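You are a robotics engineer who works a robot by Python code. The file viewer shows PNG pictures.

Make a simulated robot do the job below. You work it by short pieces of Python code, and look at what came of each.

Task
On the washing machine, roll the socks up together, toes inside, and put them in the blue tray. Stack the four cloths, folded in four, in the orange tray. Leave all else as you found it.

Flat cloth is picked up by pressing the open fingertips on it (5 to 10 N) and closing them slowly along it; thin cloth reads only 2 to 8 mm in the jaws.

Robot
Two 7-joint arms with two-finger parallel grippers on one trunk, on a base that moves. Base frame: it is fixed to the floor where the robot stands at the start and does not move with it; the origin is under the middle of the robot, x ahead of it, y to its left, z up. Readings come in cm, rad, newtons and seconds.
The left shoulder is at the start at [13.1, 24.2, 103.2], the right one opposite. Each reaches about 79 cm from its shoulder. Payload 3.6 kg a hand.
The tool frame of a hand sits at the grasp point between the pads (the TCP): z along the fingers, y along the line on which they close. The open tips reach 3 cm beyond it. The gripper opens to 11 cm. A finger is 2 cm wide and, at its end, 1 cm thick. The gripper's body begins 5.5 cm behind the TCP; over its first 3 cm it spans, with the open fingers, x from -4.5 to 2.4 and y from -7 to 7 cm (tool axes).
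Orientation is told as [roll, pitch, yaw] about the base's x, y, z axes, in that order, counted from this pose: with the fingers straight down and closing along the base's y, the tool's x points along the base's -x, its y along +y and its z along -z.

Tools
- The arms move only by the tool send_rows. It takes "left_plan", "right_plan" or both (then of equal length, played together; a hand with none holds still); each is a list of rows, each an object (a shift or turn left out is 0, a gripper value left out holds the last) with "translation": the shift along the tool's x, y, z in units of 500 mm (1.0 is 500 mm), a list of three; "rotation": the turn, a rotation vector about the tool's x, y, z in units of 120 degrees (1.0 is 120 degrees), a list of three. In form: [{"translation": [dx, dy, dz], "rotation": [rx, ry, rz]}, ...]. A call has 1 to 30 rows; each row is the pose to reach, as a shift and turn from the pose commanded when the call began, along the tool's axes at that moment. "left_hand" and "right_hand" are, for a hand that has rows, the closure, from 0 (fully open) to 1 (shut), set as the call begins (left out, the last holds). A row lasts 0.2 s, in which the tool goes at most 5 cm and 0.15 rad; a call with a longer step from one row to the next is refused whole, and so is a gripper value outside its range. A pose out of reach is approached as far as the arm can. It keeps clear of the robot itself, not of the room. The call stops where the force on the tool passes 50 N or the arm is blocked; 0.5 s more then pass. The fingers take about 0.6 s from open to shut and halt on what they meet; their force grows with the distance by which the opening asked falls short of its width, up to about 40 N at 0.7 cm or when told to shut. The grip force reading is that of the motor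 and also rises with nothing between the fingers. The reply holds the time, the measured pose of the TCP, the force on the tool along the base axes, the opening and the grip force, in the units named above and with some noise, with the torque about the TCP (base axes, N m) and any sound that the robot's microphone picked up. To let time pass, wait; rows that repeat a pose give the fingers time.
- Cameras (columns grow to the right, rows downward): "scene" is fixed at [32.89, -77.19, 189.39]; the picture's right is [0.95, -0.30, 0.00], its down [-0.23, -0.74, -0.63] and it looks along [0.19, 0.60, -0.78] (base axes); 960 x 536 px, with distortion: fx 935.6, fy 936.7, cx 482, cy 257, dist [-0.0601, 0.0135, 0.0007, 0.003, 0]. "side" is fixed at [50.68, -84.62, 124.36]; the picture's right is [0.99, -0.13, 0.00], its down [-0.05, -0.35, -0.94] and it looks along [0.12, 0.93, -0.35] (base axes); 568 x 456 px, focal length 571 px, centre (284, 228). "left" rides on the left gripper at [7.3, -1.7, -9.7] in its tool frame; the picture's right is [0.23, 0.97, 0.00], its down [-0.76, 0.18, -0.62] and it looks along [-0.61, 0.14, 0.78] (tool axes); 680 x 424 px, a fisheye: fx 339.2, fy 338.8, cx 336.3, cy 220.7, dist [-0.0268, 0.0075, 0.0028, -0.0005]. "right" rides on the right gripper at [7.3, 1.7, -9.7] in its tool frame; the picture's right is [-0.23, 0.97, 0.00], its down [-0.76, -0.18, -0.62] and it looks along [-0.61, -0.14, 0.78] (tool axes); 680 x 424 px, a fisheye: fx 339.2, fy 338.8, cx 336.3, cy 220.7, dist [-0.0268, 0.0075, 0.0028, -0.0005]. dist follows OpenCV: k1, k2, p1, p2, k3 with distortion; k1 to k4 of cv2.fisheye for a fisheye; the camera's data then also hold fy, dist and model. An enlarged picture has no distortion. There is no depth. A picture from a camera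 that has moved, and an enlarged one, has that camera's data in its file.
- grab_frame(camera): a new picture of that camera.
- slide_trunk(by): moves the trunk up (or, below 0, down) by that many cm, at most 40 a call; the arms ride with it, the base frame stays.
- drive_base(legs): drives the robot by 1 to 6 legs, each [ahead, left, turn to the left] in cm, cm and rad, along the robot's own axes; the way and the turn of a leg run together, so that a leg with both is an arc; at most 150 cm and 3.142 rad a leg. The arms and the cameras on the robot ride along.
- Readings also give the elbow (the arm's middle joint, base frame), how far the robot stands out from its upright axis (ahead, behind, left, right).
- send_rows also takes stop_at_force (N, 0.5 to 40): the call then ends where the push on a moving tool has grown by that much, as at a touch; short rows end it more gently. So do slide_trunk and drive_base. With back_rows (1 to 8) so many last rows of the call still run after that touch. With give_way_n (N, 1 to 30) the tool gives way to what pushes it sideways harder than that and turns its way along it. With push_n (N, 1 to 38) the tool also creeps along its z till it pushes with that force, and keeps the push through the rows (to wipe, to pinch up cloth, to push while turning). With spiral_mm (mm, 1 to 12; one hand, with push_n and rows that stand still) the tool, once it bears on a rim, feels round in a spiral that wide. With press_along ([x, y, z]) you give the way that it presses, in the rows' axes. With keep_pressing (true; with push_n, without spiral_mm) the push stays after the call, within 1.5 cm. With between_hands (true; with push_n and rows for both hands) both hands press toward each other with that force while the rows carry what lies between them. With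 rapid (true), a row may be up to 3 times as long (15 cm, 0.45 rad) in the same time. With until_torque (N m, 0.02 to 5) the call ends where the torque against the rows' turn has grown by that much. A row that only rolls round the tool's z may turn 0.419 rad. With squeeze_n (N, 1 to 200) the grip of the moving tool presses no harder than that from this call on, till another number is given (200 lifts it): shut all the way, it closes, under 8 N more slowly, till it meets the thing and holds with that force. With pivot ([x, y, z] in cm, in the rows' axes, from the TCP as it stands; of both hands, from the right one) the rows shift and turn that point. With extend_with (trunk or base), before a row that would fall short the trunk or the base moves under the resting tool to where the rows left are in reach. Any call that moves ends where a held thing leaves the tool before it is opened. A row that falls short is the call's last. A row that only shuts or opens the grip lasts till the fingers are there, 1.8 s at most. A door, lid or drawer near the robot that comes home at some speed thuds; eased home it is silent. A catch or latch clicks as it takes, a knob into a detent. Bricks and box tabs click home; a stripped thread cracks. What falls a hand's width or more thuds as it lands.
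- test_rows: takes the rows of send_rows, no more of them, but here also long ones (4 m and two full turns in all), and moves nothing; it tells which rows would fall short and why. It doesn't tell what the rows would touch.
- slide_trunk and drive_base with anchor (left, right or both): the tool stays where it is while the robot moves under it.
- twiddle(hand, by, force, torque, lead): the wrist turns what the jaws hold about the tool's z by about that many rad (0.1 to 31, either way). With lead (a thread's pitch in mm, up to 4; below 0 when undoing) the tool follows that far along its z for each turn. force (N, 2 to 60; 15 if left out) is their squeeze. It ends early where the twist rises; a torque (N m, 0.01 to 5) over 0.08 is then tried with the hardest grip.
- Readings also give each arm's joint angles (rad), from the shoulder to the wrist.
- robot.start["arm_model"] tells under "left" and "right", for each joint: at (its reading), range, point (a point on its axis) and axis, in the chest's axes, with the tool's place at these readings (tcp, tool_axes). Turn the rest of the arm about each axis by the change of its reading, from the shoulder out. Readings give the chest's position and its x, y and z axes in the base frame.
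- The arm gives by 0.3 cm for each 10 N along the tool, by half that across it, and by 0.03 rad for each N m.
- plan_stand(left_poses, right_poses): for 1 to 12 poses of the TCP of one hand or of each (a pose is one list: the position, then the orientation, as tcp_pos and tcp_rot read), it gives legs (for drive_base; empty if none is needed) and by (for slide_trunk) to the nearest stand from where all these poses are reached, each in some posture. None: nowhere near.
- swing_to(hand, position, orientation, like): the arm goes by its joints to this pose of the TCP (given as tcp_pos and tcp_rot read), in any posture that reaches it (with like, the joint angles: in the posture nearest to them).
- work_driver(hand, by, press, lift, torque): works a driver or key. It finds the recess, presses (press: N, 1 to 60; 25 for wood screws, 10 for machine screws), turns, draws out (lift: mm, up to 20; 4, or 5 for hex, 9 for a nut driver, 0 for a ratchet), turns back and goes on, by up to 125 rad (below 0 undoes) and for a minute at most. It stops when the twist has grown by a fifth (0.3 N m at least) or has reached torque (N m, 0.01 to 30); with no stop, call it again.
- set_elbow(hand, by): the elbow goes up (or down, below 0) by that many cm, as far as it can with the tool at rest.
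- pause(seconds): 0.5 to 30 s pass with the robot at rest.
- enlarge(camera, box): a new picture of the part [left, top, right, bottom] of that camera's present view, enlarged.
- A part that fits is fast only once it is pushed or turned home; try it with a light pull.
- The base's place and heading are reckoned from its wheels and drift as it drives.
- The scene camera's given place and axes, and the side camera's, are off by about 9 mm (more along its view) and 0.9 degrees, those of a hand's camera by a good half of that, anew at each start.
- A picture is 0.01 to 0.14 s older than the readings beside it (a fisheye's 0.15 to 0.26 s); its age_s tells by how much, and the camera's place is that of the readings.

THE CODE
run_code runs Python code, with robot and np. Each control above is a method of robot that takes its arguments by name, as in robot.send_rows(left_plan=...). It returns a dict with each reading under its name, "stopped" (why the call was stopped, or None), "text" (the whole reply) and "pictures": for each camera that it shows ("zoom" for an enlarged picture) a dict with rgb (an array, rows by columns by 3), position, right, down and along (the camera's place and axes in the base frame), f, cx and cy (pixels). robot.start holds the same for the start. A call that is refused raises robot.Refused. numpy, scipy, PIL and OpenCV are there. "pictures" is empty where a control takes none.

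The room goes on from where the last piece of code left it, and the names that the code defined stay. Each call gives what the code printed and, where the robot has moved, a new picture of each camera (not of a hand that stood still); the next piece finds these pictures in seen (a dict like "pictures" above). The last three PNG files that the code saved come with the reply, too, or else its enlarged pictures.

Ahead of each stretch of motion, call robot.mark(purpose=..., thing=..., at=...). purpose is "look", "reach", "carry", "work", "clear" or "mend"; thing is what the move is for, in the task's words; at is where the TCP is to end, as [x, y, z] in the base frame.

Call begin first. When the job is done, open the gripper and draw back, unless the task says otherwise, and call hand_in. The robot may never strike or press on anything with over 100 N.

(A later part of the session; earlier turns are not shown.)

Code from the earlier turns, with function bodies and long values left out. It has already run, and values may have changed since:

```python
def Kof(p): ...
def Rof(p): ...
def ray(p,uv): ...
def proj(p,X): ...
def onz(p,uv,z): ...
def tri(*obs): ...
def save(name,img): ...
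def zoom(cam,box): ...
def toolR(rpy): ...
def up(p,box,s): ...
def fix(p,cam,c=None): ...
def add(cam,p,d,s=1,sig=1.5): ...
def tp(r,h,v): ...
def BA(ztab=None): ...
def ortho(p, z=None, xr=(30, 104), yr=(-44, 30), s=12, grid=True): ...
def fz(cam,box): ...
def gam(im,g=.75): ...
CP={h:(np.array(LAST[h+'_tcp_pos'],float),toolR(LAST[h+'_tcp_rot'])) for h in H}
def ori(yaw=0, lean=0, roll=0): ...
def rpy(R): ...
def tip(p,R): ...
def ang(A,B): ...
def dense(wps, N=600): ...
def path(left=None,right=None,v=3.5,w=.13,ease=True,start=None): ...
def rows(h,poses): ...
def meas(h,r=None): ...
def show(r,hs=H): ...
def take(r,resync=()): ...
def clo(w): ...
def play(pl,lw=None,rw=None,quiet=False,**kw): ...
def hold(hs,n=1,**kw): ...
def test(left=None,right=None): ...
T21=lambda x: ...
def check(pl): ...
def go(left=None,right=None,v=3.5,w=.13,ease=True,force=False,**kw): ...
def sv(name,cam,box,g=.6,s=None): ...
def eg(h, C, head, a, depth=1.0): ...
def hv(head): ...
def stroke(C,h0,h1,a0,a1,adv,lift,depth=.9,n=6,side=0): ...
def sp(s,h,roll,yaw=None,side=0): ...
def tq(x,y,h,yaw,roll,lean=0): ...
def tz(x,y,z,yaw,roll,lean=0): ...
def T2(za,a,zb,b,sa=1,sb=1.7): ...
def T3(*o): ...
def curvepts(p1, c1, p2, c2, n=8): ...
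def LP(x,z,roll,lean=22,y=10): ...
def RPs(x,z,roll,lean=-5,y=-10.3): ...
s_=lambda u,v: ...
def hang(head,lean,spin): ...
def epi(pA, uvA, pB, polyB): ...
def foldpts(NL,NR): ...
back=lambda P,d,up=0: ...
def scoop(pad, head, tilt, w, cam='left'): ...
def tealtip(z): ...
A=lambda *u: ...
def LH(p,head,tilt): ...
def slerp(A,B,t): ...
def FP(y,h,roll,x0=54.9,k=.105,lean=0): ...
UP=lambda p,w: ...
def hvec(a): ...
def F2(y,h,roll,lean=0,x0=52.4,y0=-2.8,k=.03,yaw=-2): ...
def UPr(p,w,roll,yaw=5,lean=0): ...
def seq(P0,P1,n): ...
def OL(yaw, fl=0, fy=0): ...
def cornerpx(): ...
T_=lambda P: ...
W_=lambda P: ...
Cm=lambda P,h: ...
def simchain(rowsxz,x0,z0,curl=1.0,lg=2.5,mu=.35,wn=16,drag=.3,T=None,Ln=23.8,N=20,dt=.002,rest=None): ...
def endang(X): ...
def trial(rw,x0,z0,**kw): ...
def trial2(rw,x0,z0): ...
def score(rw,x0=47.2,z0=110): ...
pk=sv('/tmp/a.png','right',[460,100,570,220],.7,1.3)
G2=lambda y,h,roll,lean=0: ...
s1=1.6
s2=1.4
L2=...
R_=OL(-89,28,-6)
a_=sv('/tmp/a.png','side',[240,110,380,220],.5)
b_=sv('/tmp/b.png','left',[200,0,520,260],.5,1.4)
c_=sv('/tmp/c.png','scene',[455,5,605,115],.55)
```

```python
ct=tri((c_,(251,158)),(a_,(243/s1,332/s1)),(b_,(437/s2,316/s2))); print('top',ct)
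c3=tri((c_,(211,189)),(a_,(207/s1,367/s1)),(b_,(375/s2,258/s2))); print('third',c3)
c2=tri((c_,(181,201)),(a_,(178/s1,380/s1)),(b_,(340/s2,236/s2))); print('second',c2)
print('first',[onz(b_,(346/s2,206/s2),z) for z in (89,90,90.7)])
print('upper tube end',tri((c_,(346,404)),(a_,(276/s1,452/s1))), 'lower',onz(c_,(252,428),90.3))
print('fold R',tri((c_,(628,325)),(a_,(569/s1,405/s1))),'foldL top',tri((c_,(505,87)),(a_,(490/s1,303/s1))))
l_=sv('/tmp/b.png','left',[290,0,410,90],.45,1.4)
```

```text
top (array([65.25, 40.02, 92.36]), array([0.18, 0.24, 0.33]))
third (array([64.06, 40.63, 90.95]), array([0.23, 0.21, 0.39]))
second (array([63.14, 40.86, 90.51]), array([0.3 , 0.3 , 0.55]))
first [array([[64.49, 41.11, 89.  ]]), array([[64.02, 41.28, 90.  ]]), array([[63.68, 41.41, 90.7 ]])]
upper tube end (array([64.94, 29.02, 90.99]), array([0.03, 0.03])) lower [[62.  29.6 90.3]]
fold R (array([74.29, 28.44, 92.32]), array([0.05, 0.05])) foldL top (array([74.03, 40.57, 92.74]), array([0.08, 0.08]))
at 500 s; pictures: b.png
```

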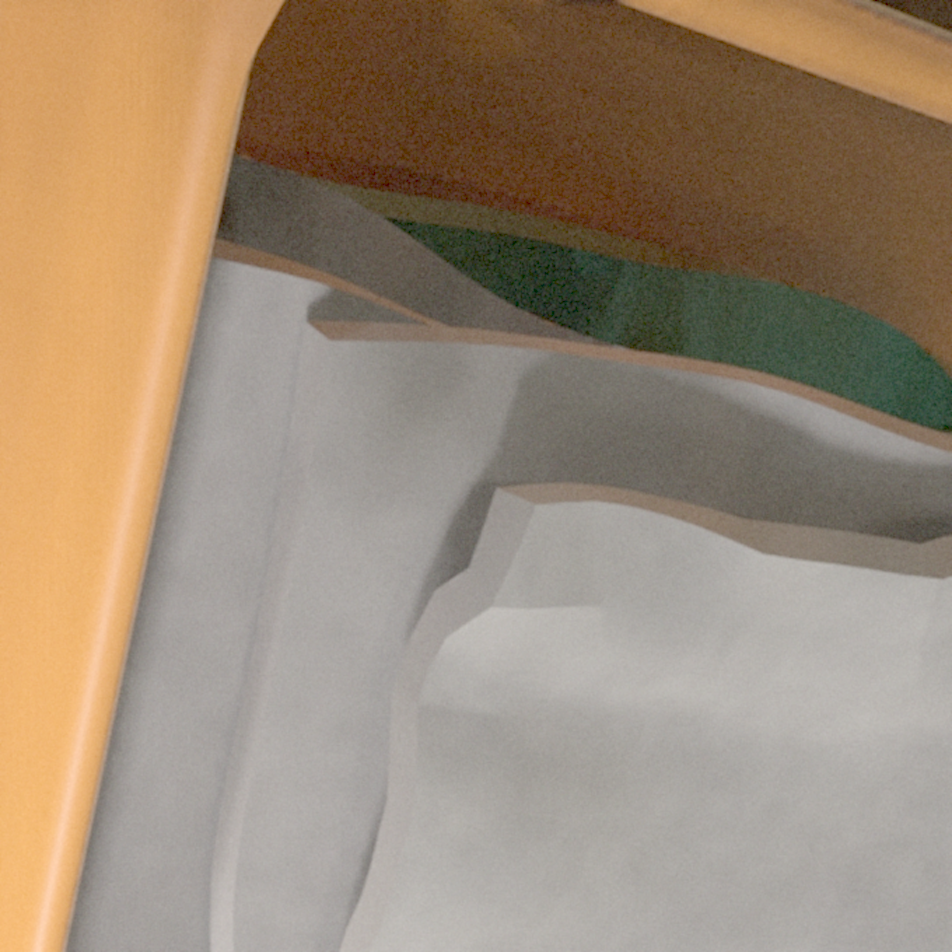

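```python
k1=sv('/tmp/a.png','scene',[575,135,665,200],.7)
k2=sv('/tmp/b.png','side',[328,185,398,250],.6)
```

```text
at 500 s; pictures: a.png, b.png
```

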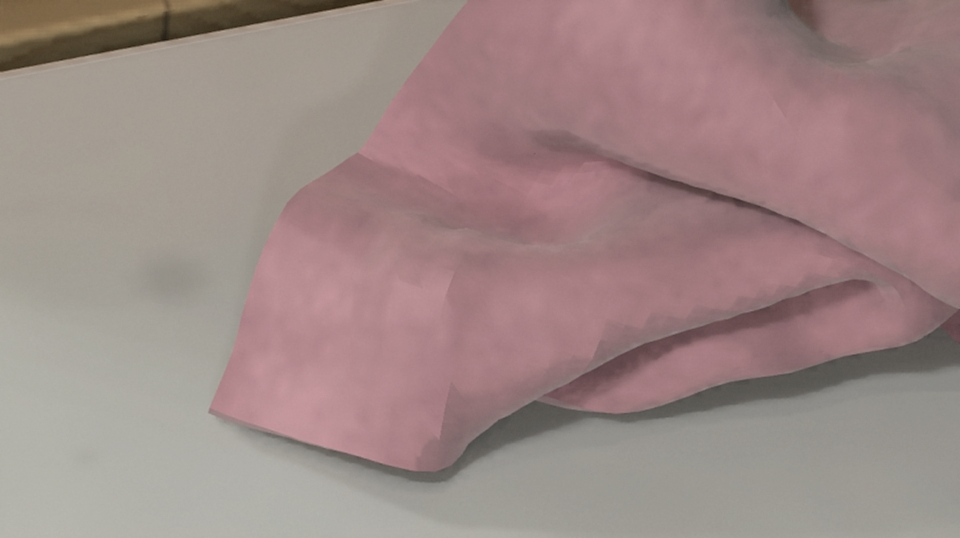

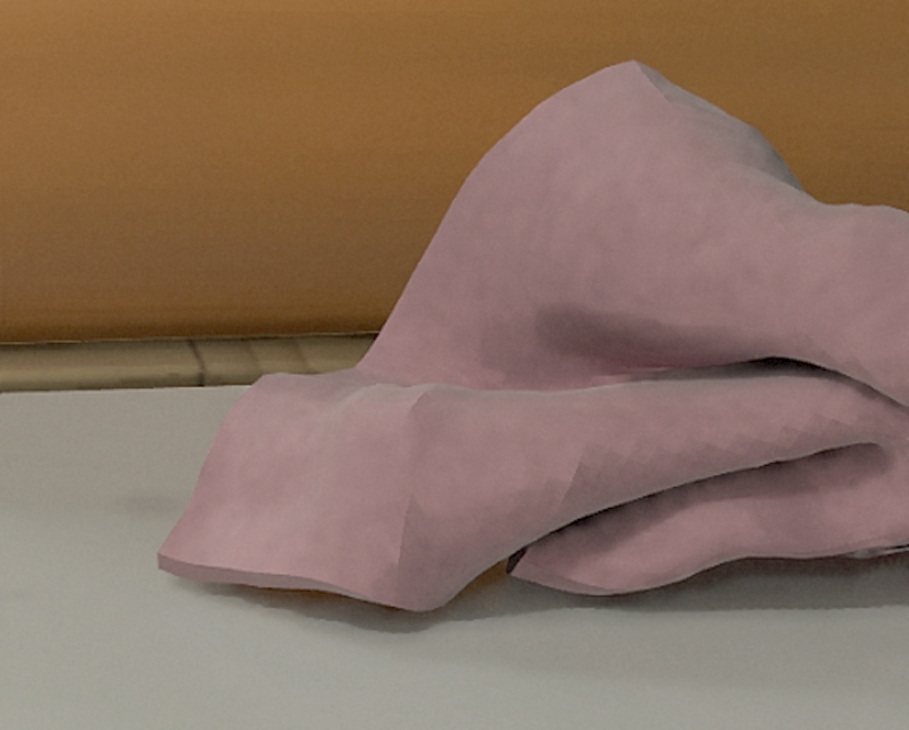

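```python
k=1.6
pts={'corner':((209,410),(158,556),(124,291)),'hem front end':((425,470),(420,610),(125,470)),'hem left top':((290,200),(255,382),(312,241)),'ridge':((455,262),(425,392),(310,430))}
for n,(u,v,w_) in pts.items(): print(n,tri((k1,u),(k2,(v[0]/k,v[1]/k))),tri((k1,u),(k2,(v[0]/k,v[1]/k)),(pk,(w_[0]/1.3,w_[1]/1.3))))
```

```text
corner (array([72.63, 10.88, 85.15]), array([0., 0.])) (array([72.68, 11.08, 85.11]), array([0.14, 0.04, 0.18]))
hem front end (array([76.22,  8.61, 84.83]), array([0.26, 0.26])) (array([76.2 ,  8.57, 85.06]), array([0.33, 0.29, 0.31]))
hem left top (array([74.95, 13.62, 87.11]), array([0.12, 0.12])) (array([74.93, 13.64, 87.31]), array([0.17, 0.25, 0.35]))
ridge (array([76.97, 10.58, 87.91]), array([0.03, 0.03])) (array([76.9 , 10.42, 88.21]), array([0.07, 0.23, 0.3 ]))
at 500 s; pictures: none, as the robot has not moved
```

```python
Rk=ori(-85,0,6)
L=[tip([66.5,26,100.3],OL(-88,20,-6)),tip([71.8,14.5,97],OL(-86,11,-2)),tip([73.4,11.1,92.5],Rk),tip([73.6,11.0,90.2],Rk)]
print(check(path(L+[tip([73.6,11,85.2],Rk)],v=3.8)))
robot.mark(purpose='reach',thing='pink cloth',at=tip([73.6,11,85.2],Rk)[0].round(1).tolist())
r=go(left=L,v=3.8,lw=4.4)
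l_=sv('/tmp/b.png','left',[230,0,530,250],.6,1.3)
pL=fix(robot.grab_frame(camera='left')['pictures']['left'],'left')
save('/tmp/a.png',gam(ortho(pL,xr=(64,88),yr=(2,24),s=34),.6))
```

```text
None
t 502.0 rows 10 wall 2
  left [73.25 10.95 93.1 ] rpy [  6.   0. -85.] F [-0.1, -0.2, 0.4] w 4.4 g 0.1
at 502 s; pictures: scene, left, side, b.png, a.png
```

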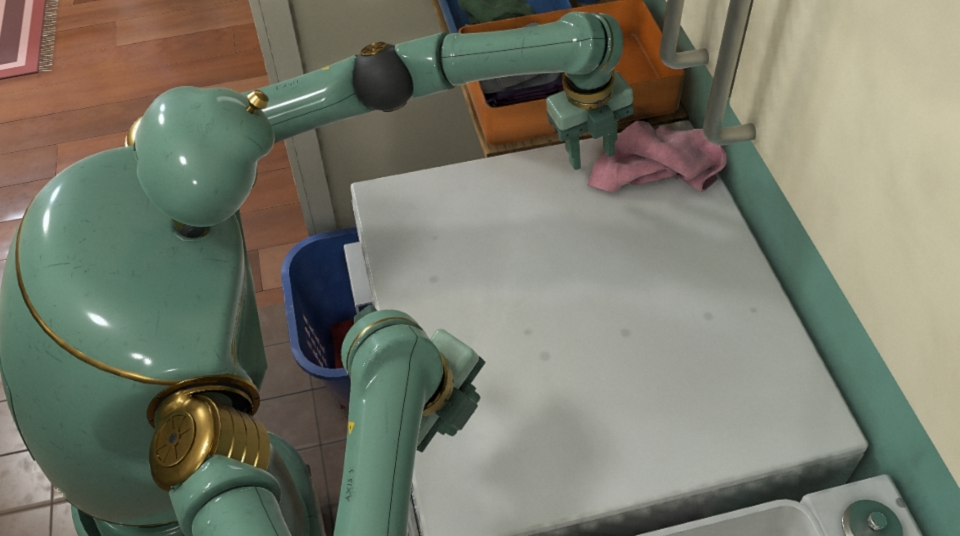

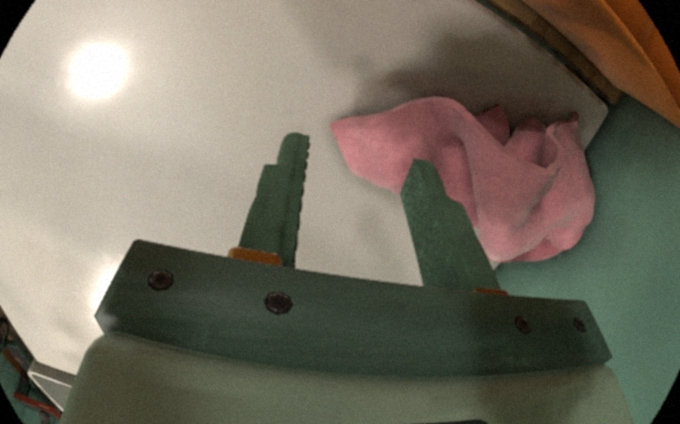

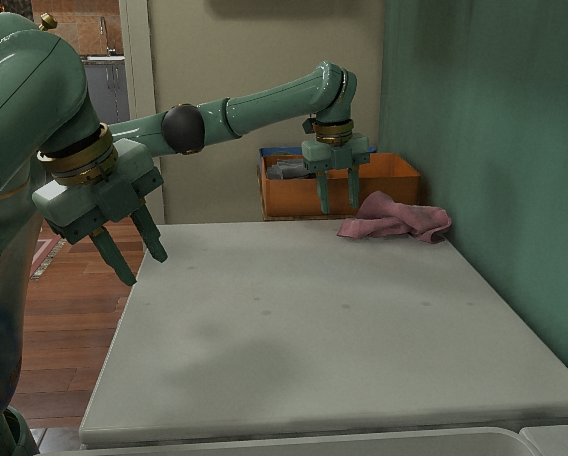

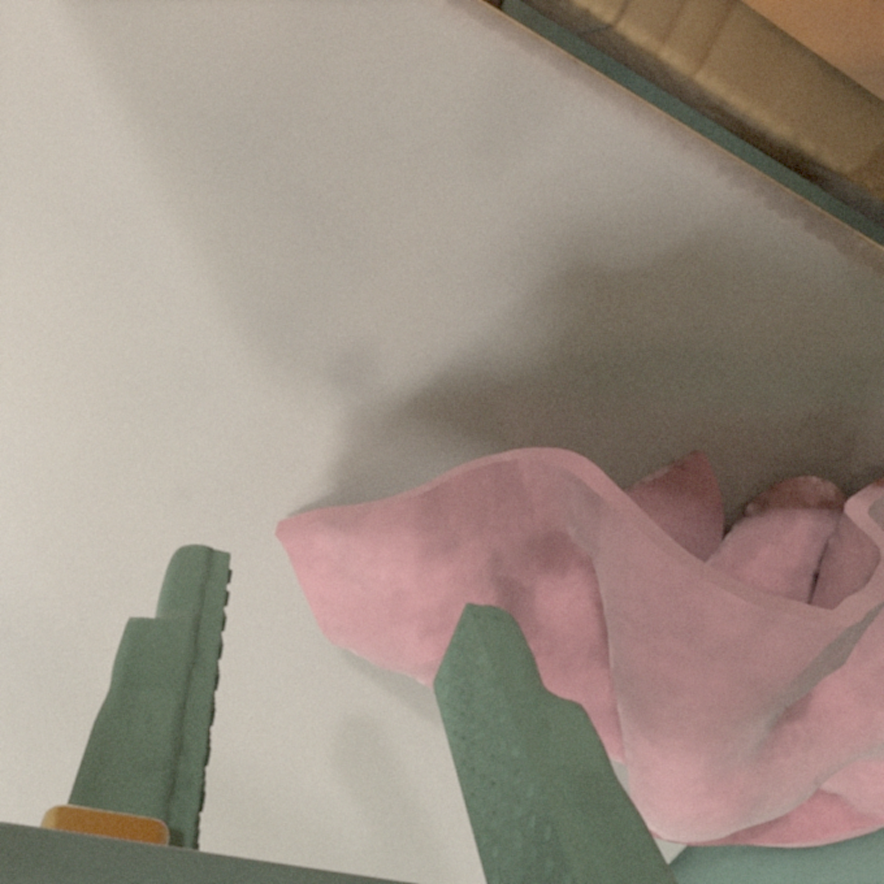

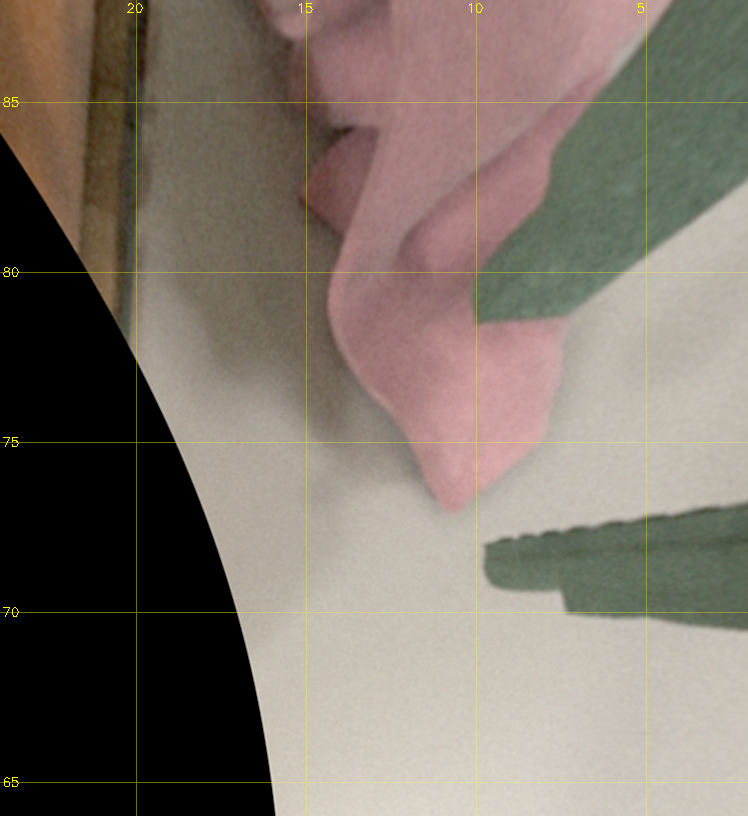

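```python
r=go(left=[tip([73.85,10.75,85.8],Rk)],v=1.8)
l_=sv('/tmp/b.png','left',[250,60,500,250],.6,1.3)
a_=sv('/tmp/a.png','side',[305,185,395,255],.6)
```

```text
t 503.2 rows 4 wall 2
  left [73.52 10.83 88.77] rpy [  6.   0. -85.] F [-0.1, 0.1, 0.5] w 4.4 g 0.2
at 503 s; pictures: scene, left, side, b.png, a.png
```

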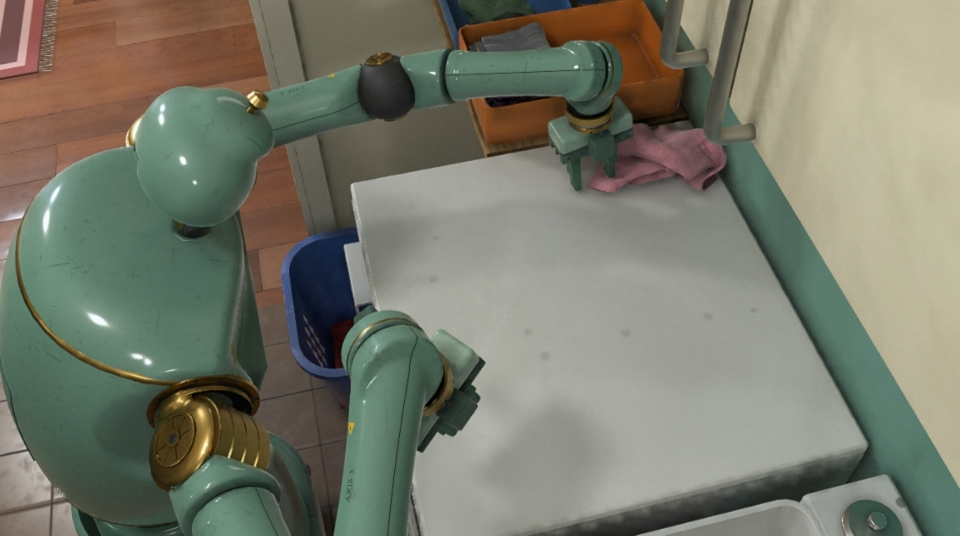

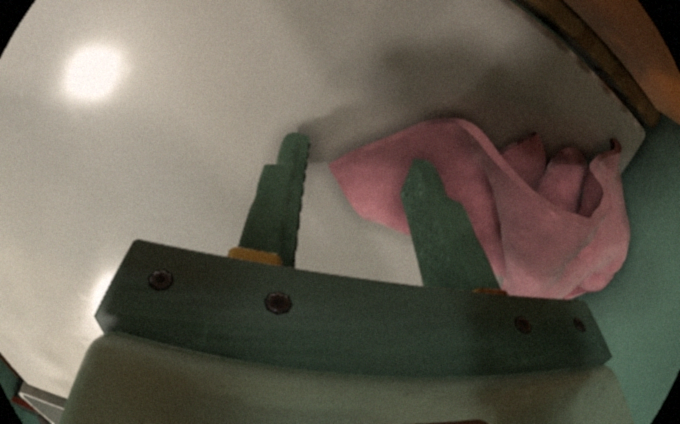

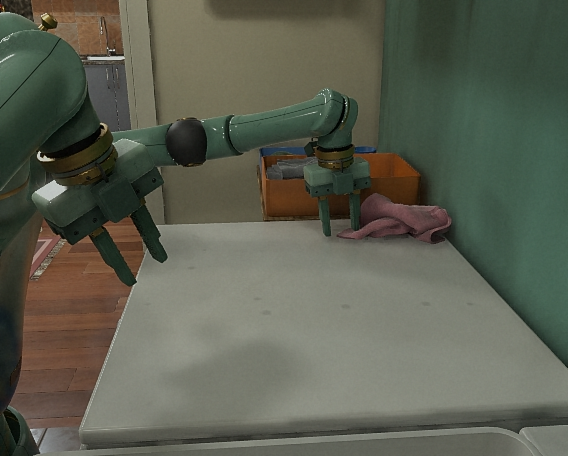

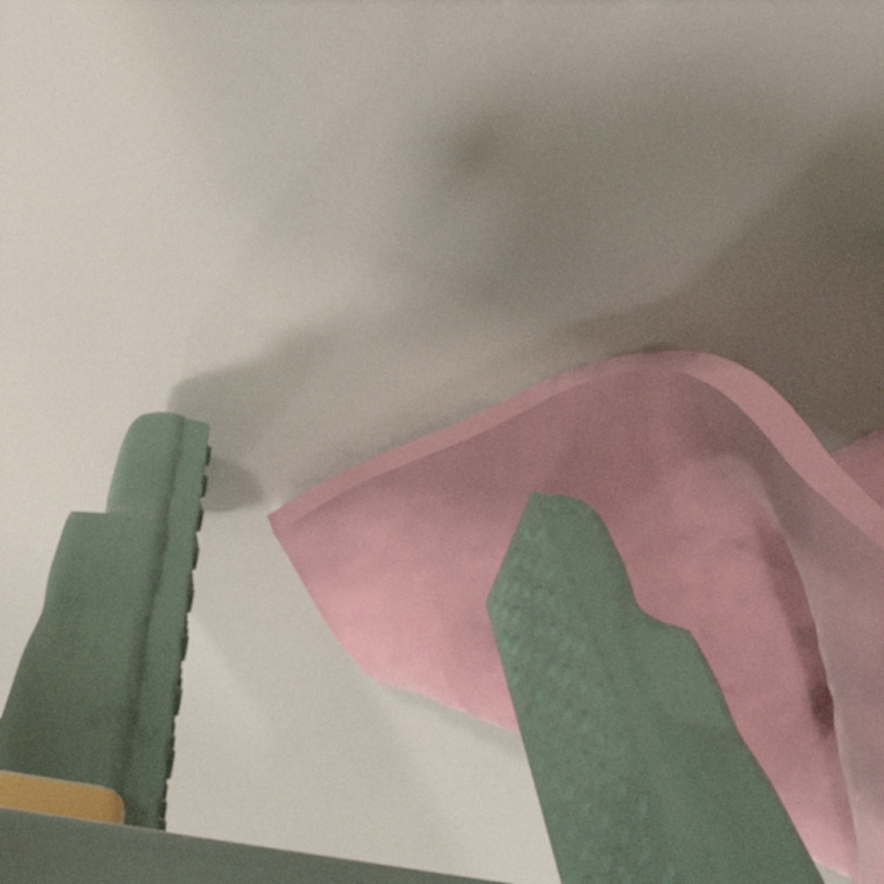

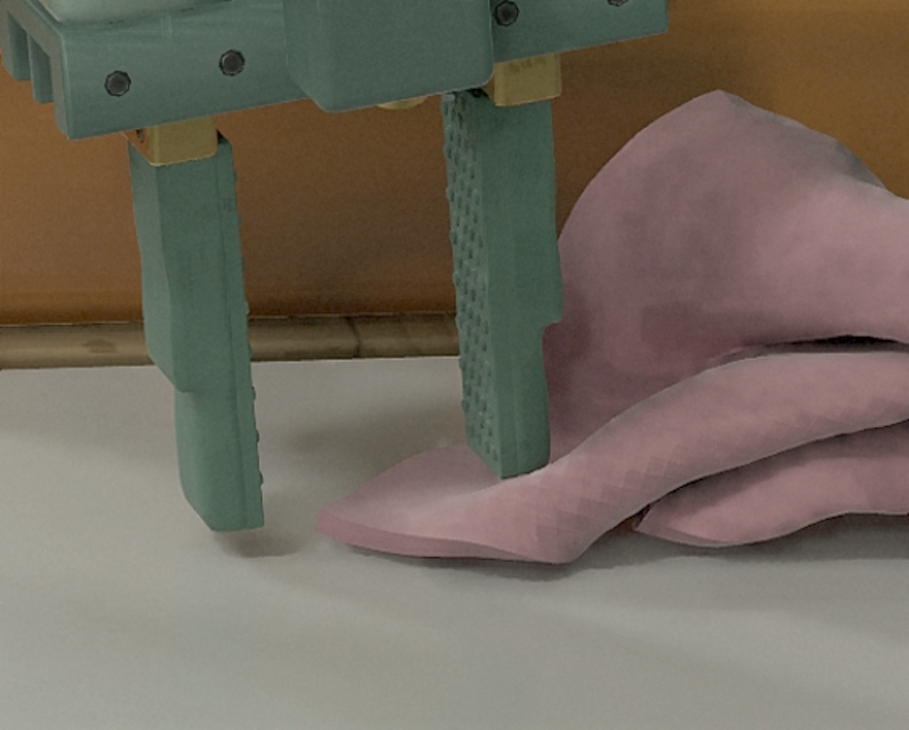

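```python
r=play({'left':[tip([73.9,10.75,85.2],Rk)]*3},push_n=5)
r=hold(['left'],4,lw=0,push_n=5,squeeze_n=24)
l_=sv('/tmp/b.png','left',[280,80,460,230],.6,1.3)
a_=sv('/tmp/a.png','side',[315,200,385,255],.6)
```

```text
t 504.0 rows 3 wall 3
  left [73.53 10.77 88.21] rpy [  6.   0. -85.] F [0.8, 0.9, 7.3] w 4.37 g 0.1
t 506.5 rows 4 wall 8
  left [73.57 10.82 88.17] rpy [  6.   0. -85.] F [0.3, -0.2, 5.3] w 0.4 g 25.3
at 507 s; pictures: scene, left, side, b.png, a.png
```

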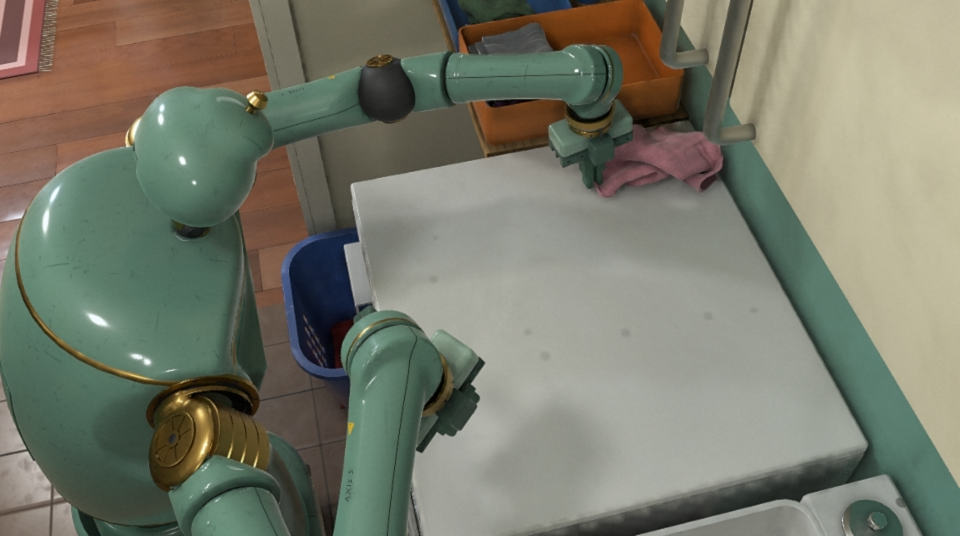

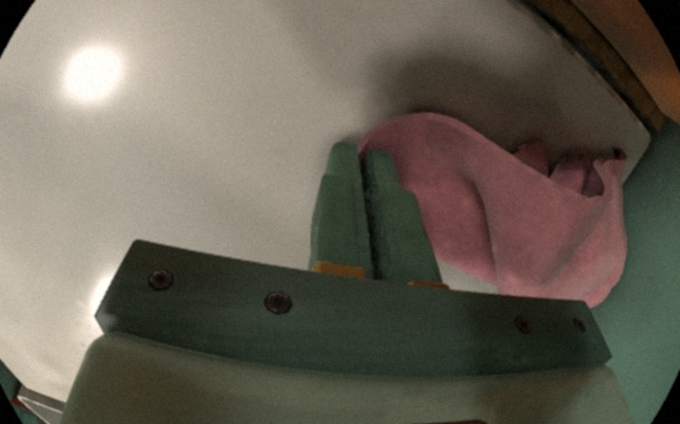

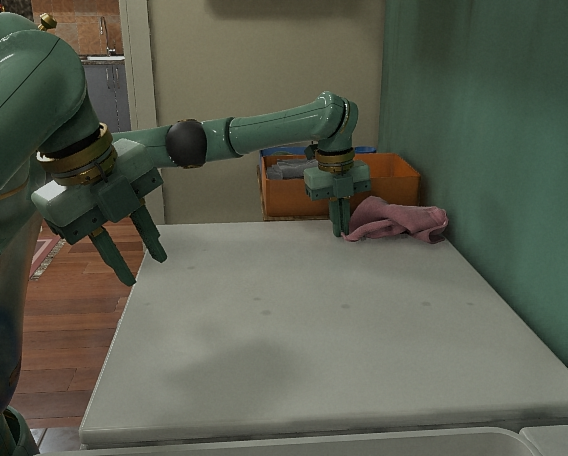

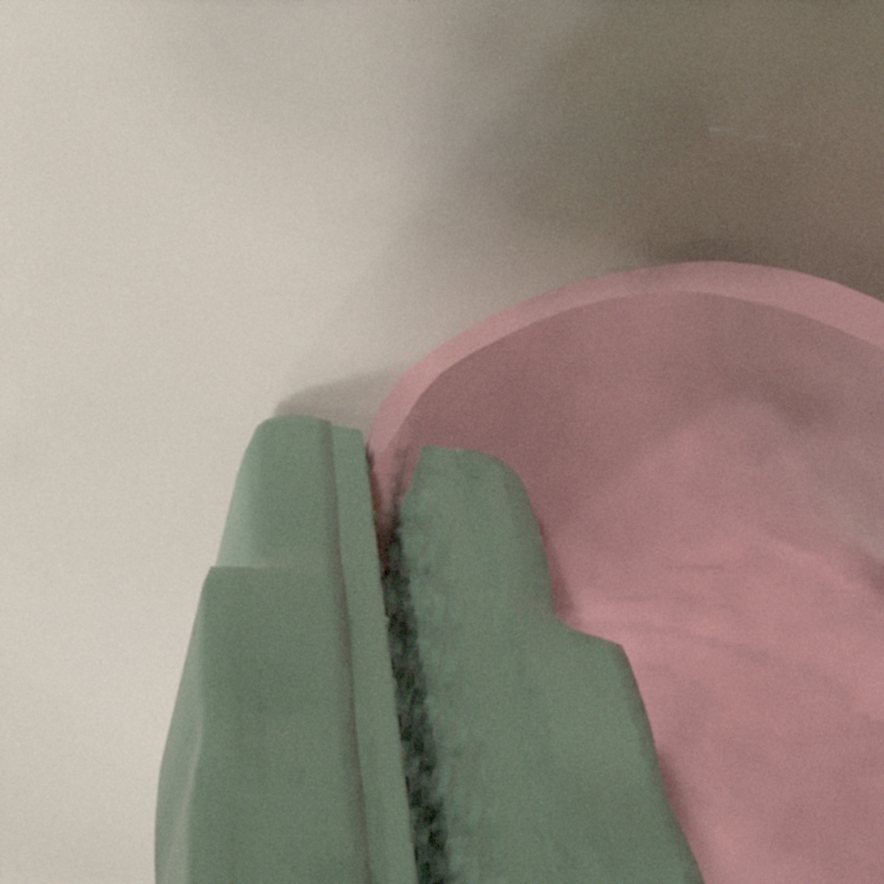

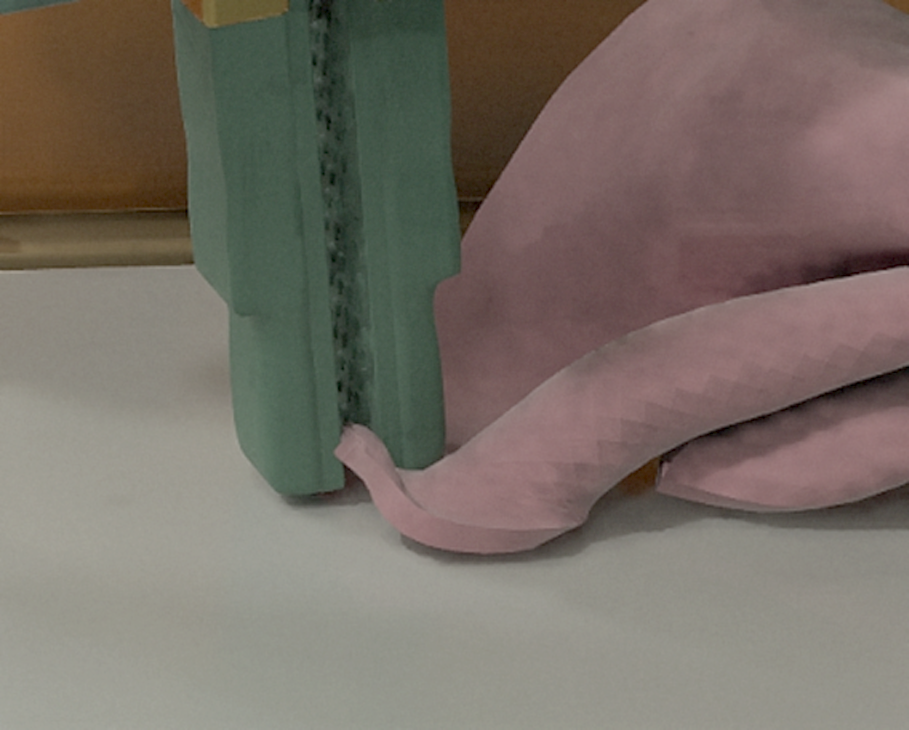

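```python
L=[LH([73.8,10.5,89],5,12),LH([73.5,9.5,97],5,28),LH([72,7.5,107],5,45),LH([69,5,116],5,57),LH([66.5,3.5,119.8],5,61)]
pl=path(L,v=2.8); t=check(pl); print(len(pl['left']),t)
if not t:
    robot.mark(purpose='carry',thing='pink cloth',at=L[-1][0].round(1).tolist())
    r=play(pl)
    a_=sv('/tmp/a.png','side',[200,30,400,290],.6)
    c_=sv('/tmp/c.png','scene',[460,40,700,290],.65)
```

```text
14 None
t 509.9 rows 14 wall 10
  left [ 63.77   3.11 121.21] rpy [ 61.   0. -85.] F [-0.2, 0.7, -0.1] w 0.4 g 24.8
at 511 s; pictures: scene, left, side, a.png, c.png
```

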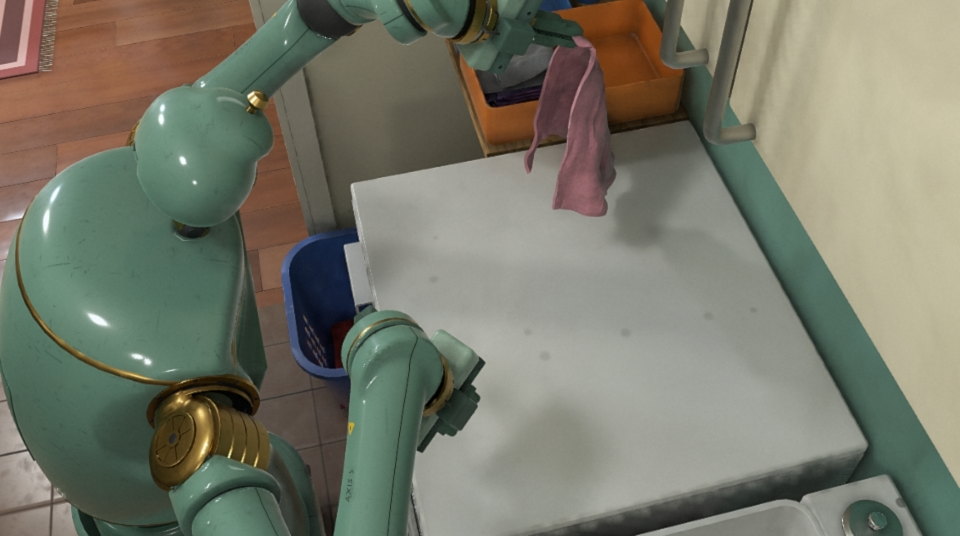

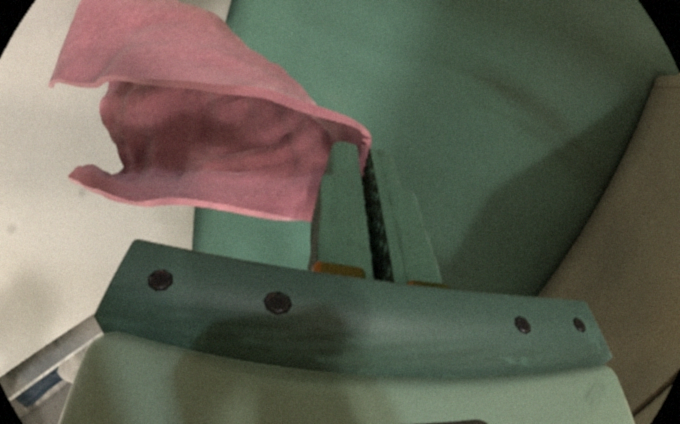

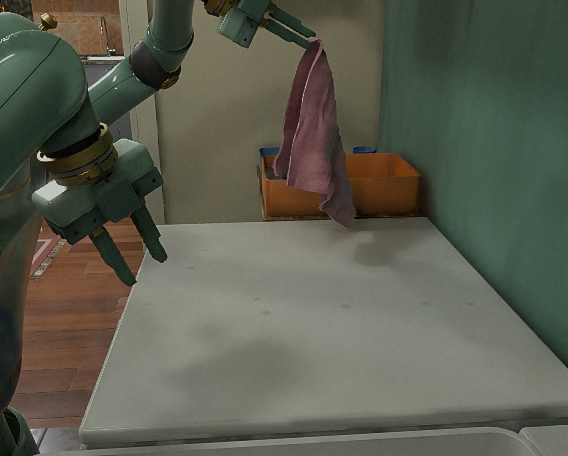

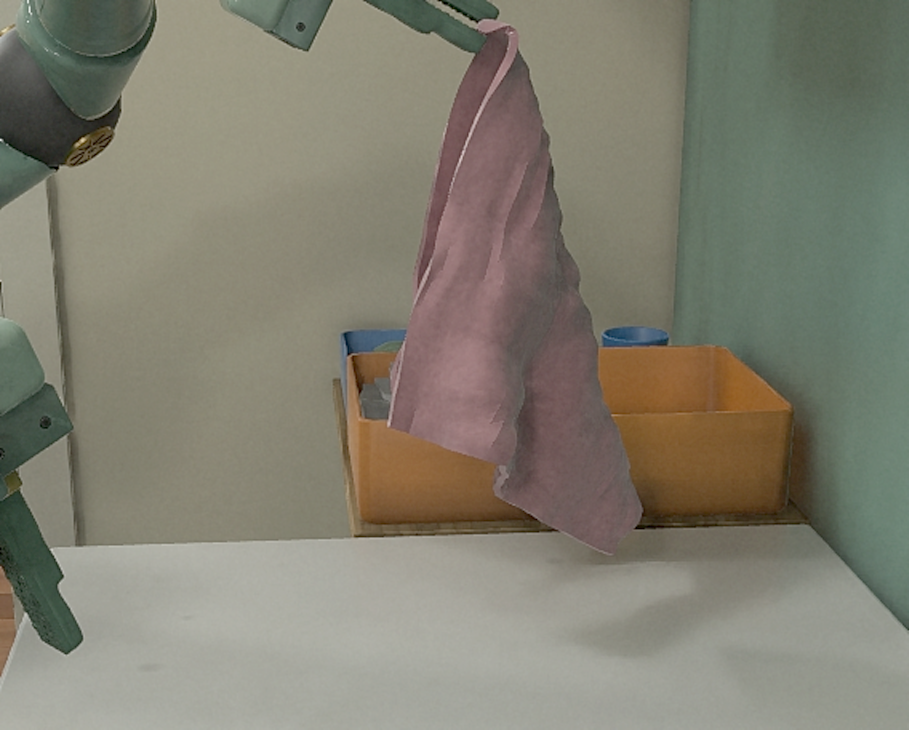

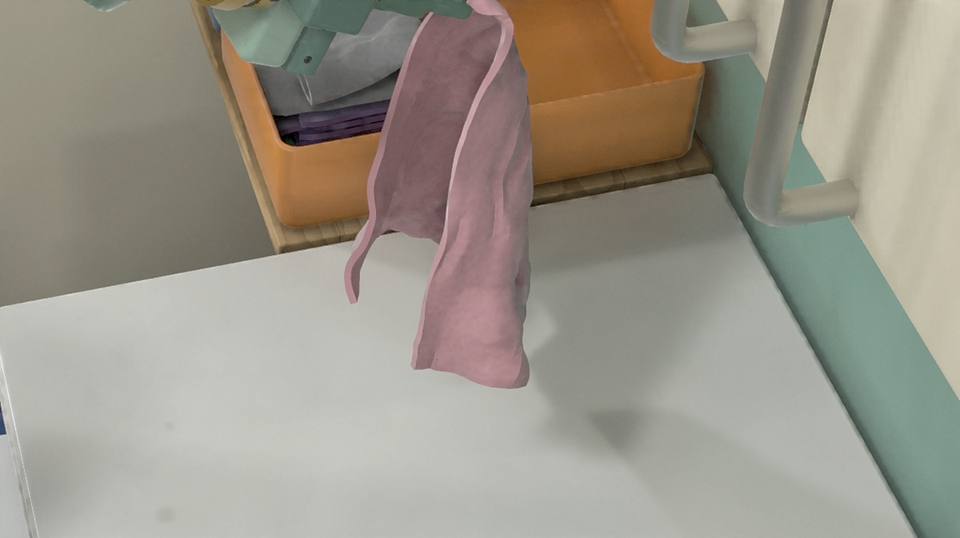

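```python
g_=sv('/tmp/a.png','side',[290,20,340,65],.6)
l_=sv('/tmp/b.png','left',[310,100,420,210],.55,1.3)
s_=sv('/tmp/c.png','scene',[555,20,615,65],.65)
P=[]
for i in range(4):
    q=robot.grab_frame(camera='side')['pictures']['side']['rgb'].astype(int); m=(q[...,0]>q[...,1]+15)&(q[...,2]>q[...,1]-2); m[:180]=0; m[240:]=0; m[:,:265]=0; m[:,380:]=0
    ys,xs=np.nonzero(m); j=ys.argmax(); P.append((int(xs[j]),int(ys[j])))
print(P)
```

```text
[(333, 225), (337, 225), (342, 224), (340, 226)]
at 517 s; pictures: a.png, b.png, c.png
```

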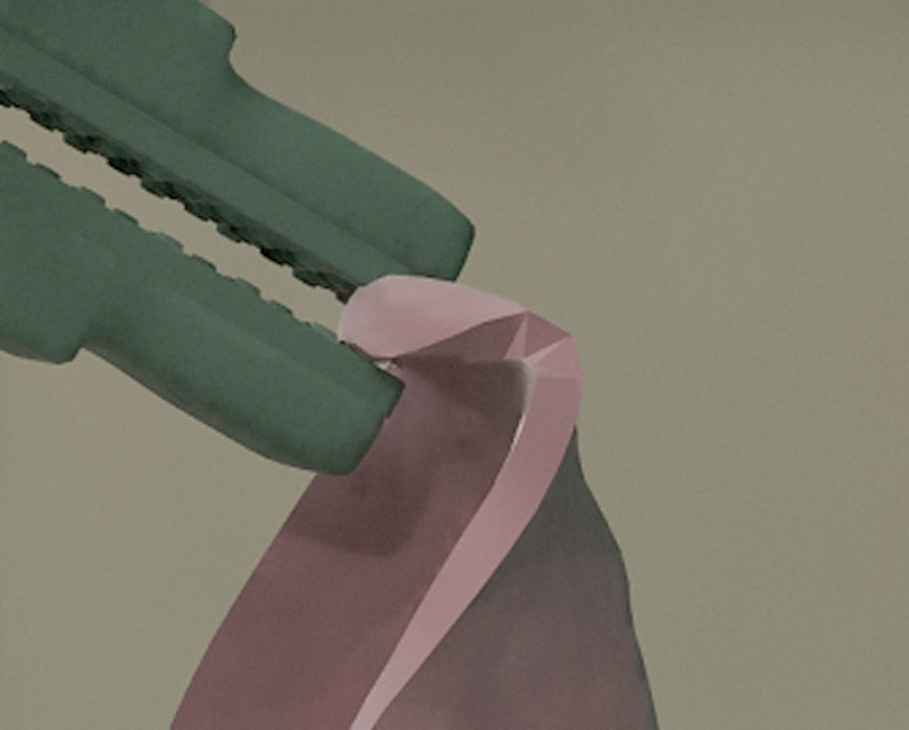

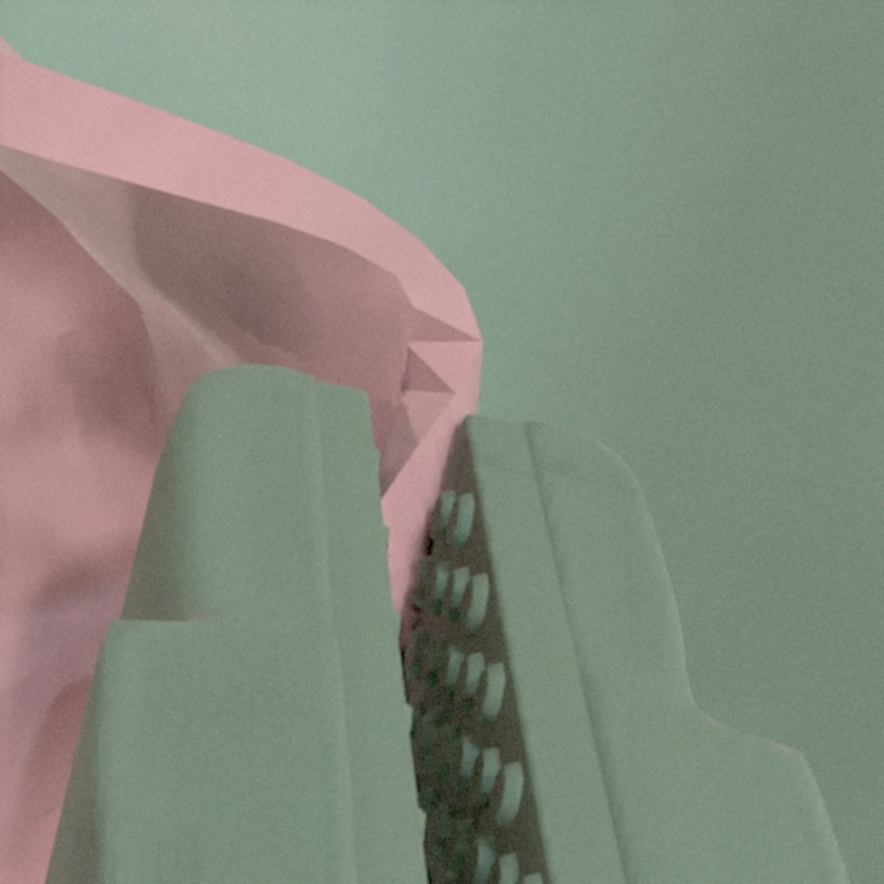

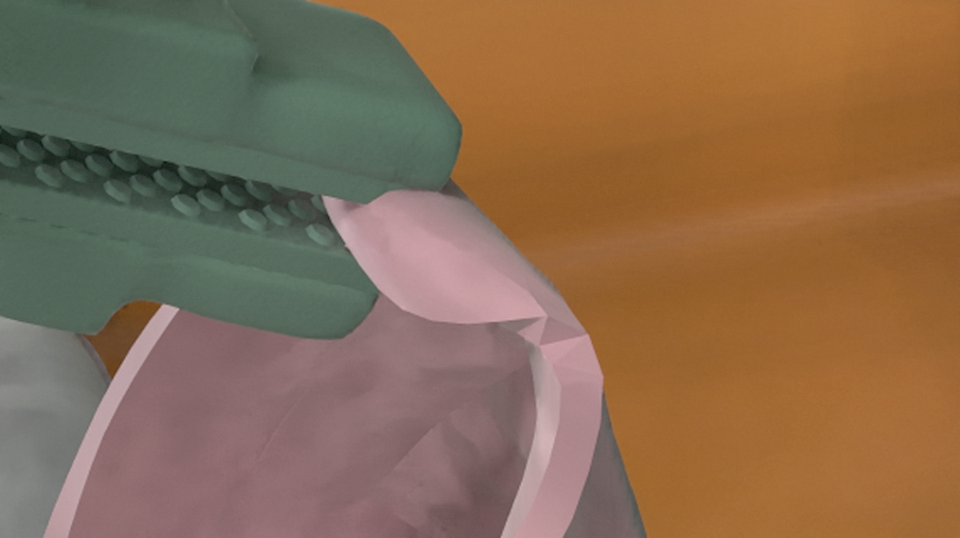

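```python
print(tri((a_,(389/1.6,427/1.6)),(c_,(415,367))),tri((a_,(500/1.6,463/1.6)),(c_,(520,387))),tri((a_,(410/1.6,320/1.6)),(c_,(432,275))))
Rr=hang(18,72,180)
R0=CP['right'][1]
Rh=[tip([48,-18,98.5],slerp(R0,Rr,.35)),tip([53,-8.5,98],slerp(R0,Rr,.75)),tip([56,-4.8,96.5],Rr)]
Lh=[LH([66.5,3.5,118.3],5,61),LH([66.5,3.5,116.6],5,61),LH([66.5,3.5,115.2],5,61)]
pl=path(Lh,Rh,v=3.5,w=.14); t=check(pl); print(len(pl['left']),t)
if not t:
    robot.mark(purpose='reach',thing='pink cloth',at=[60,-3,95.5])
    r=play(pl,rw=2.6)
    a_=sv('/tmp/a.png','side',[230,140,370,270],.6)
    c_=sv('/tmp/c.png','scene',[490,150,630,270],.65)
    b_=sv('/tmp/b.png','right',[220,20,460,240],.6,1.3)
```

```text
(array([ 60.29,  -4.95, 100.55]), array([0.5, 0.5])) (array([65.96, -6.99, 99.01]), array([0.64, 0.64])) (array([ 61.74,  -2.93, 105.73]), array([0.57, 0.57]))
15 right hand would fall short: row 11, 12, 13, 14, 15 (row 11: joint 4 at its end (1 is at the shoulder); short by 1.6 cm and 0.14 rad; another posture of the arm reaches the last pose; with extend_with the robot looks for a place from which the rows are in reach)
at 518 s; pictures: scene, side
```

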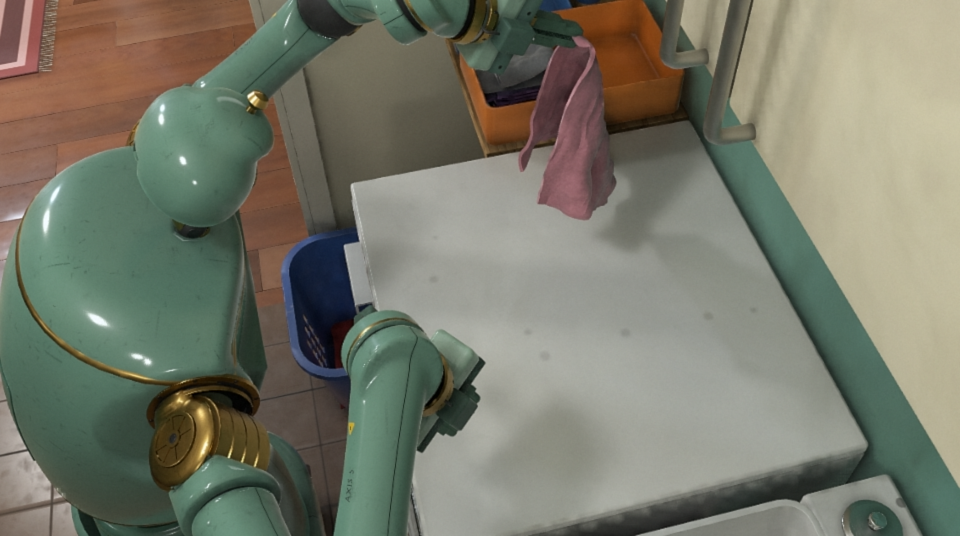

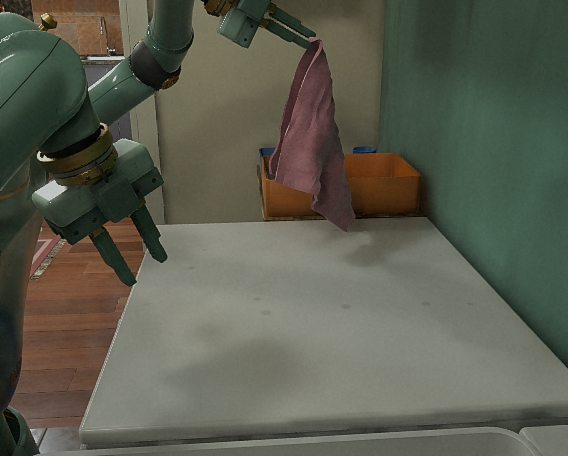

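```python
Rr=hang(10,72,180)
Rh=[tip([50,-20,98.5],slerp(R0,Rr,.33)),tip([56.5,-10.5,98],slerp(R0,Rr,.72)),tip([60,-6.8,96.6],Rr)]
Lh=[LH([69,3.7,119],11,61),LH([71,3.9,117.2],16,61),LH([71.5,4,115.2],18,61)]
pl=path(Lh,Rh,v=3.5,w=.14); t=check(pl); print(len(pl['left']),t)
if not t:
    robot.mark(purpose='reach',thing='pink cloth',at=[65,-5.5,96])
    r=play(pl,rw=2.6)
    a_=sv('/tmp/a.png','side',[250,140,390,270],.6)
    c_=sv('/tmp/c.png','scene',[520,150,680,280],.65)
    b_=sv('/tmp/b.png','right',[220,20,460,240],.6,1.3)
```

```text
16 None
t 522.0 rows 16 wall 9
  left [ 68.95   3.04 116.61] rpy [ 61.   0. -72.] F [0.0, 0.9, 0.0] w 0.4 g 25.1
  right [57.14 -7.33 97.55] rpy [  -1.   72. -171.] F [1.5, -0.4, 0.1] w 2.57 g 0.0
at 523 s; pictures: scene, right, left, side, a.png, c.png, b.png
```

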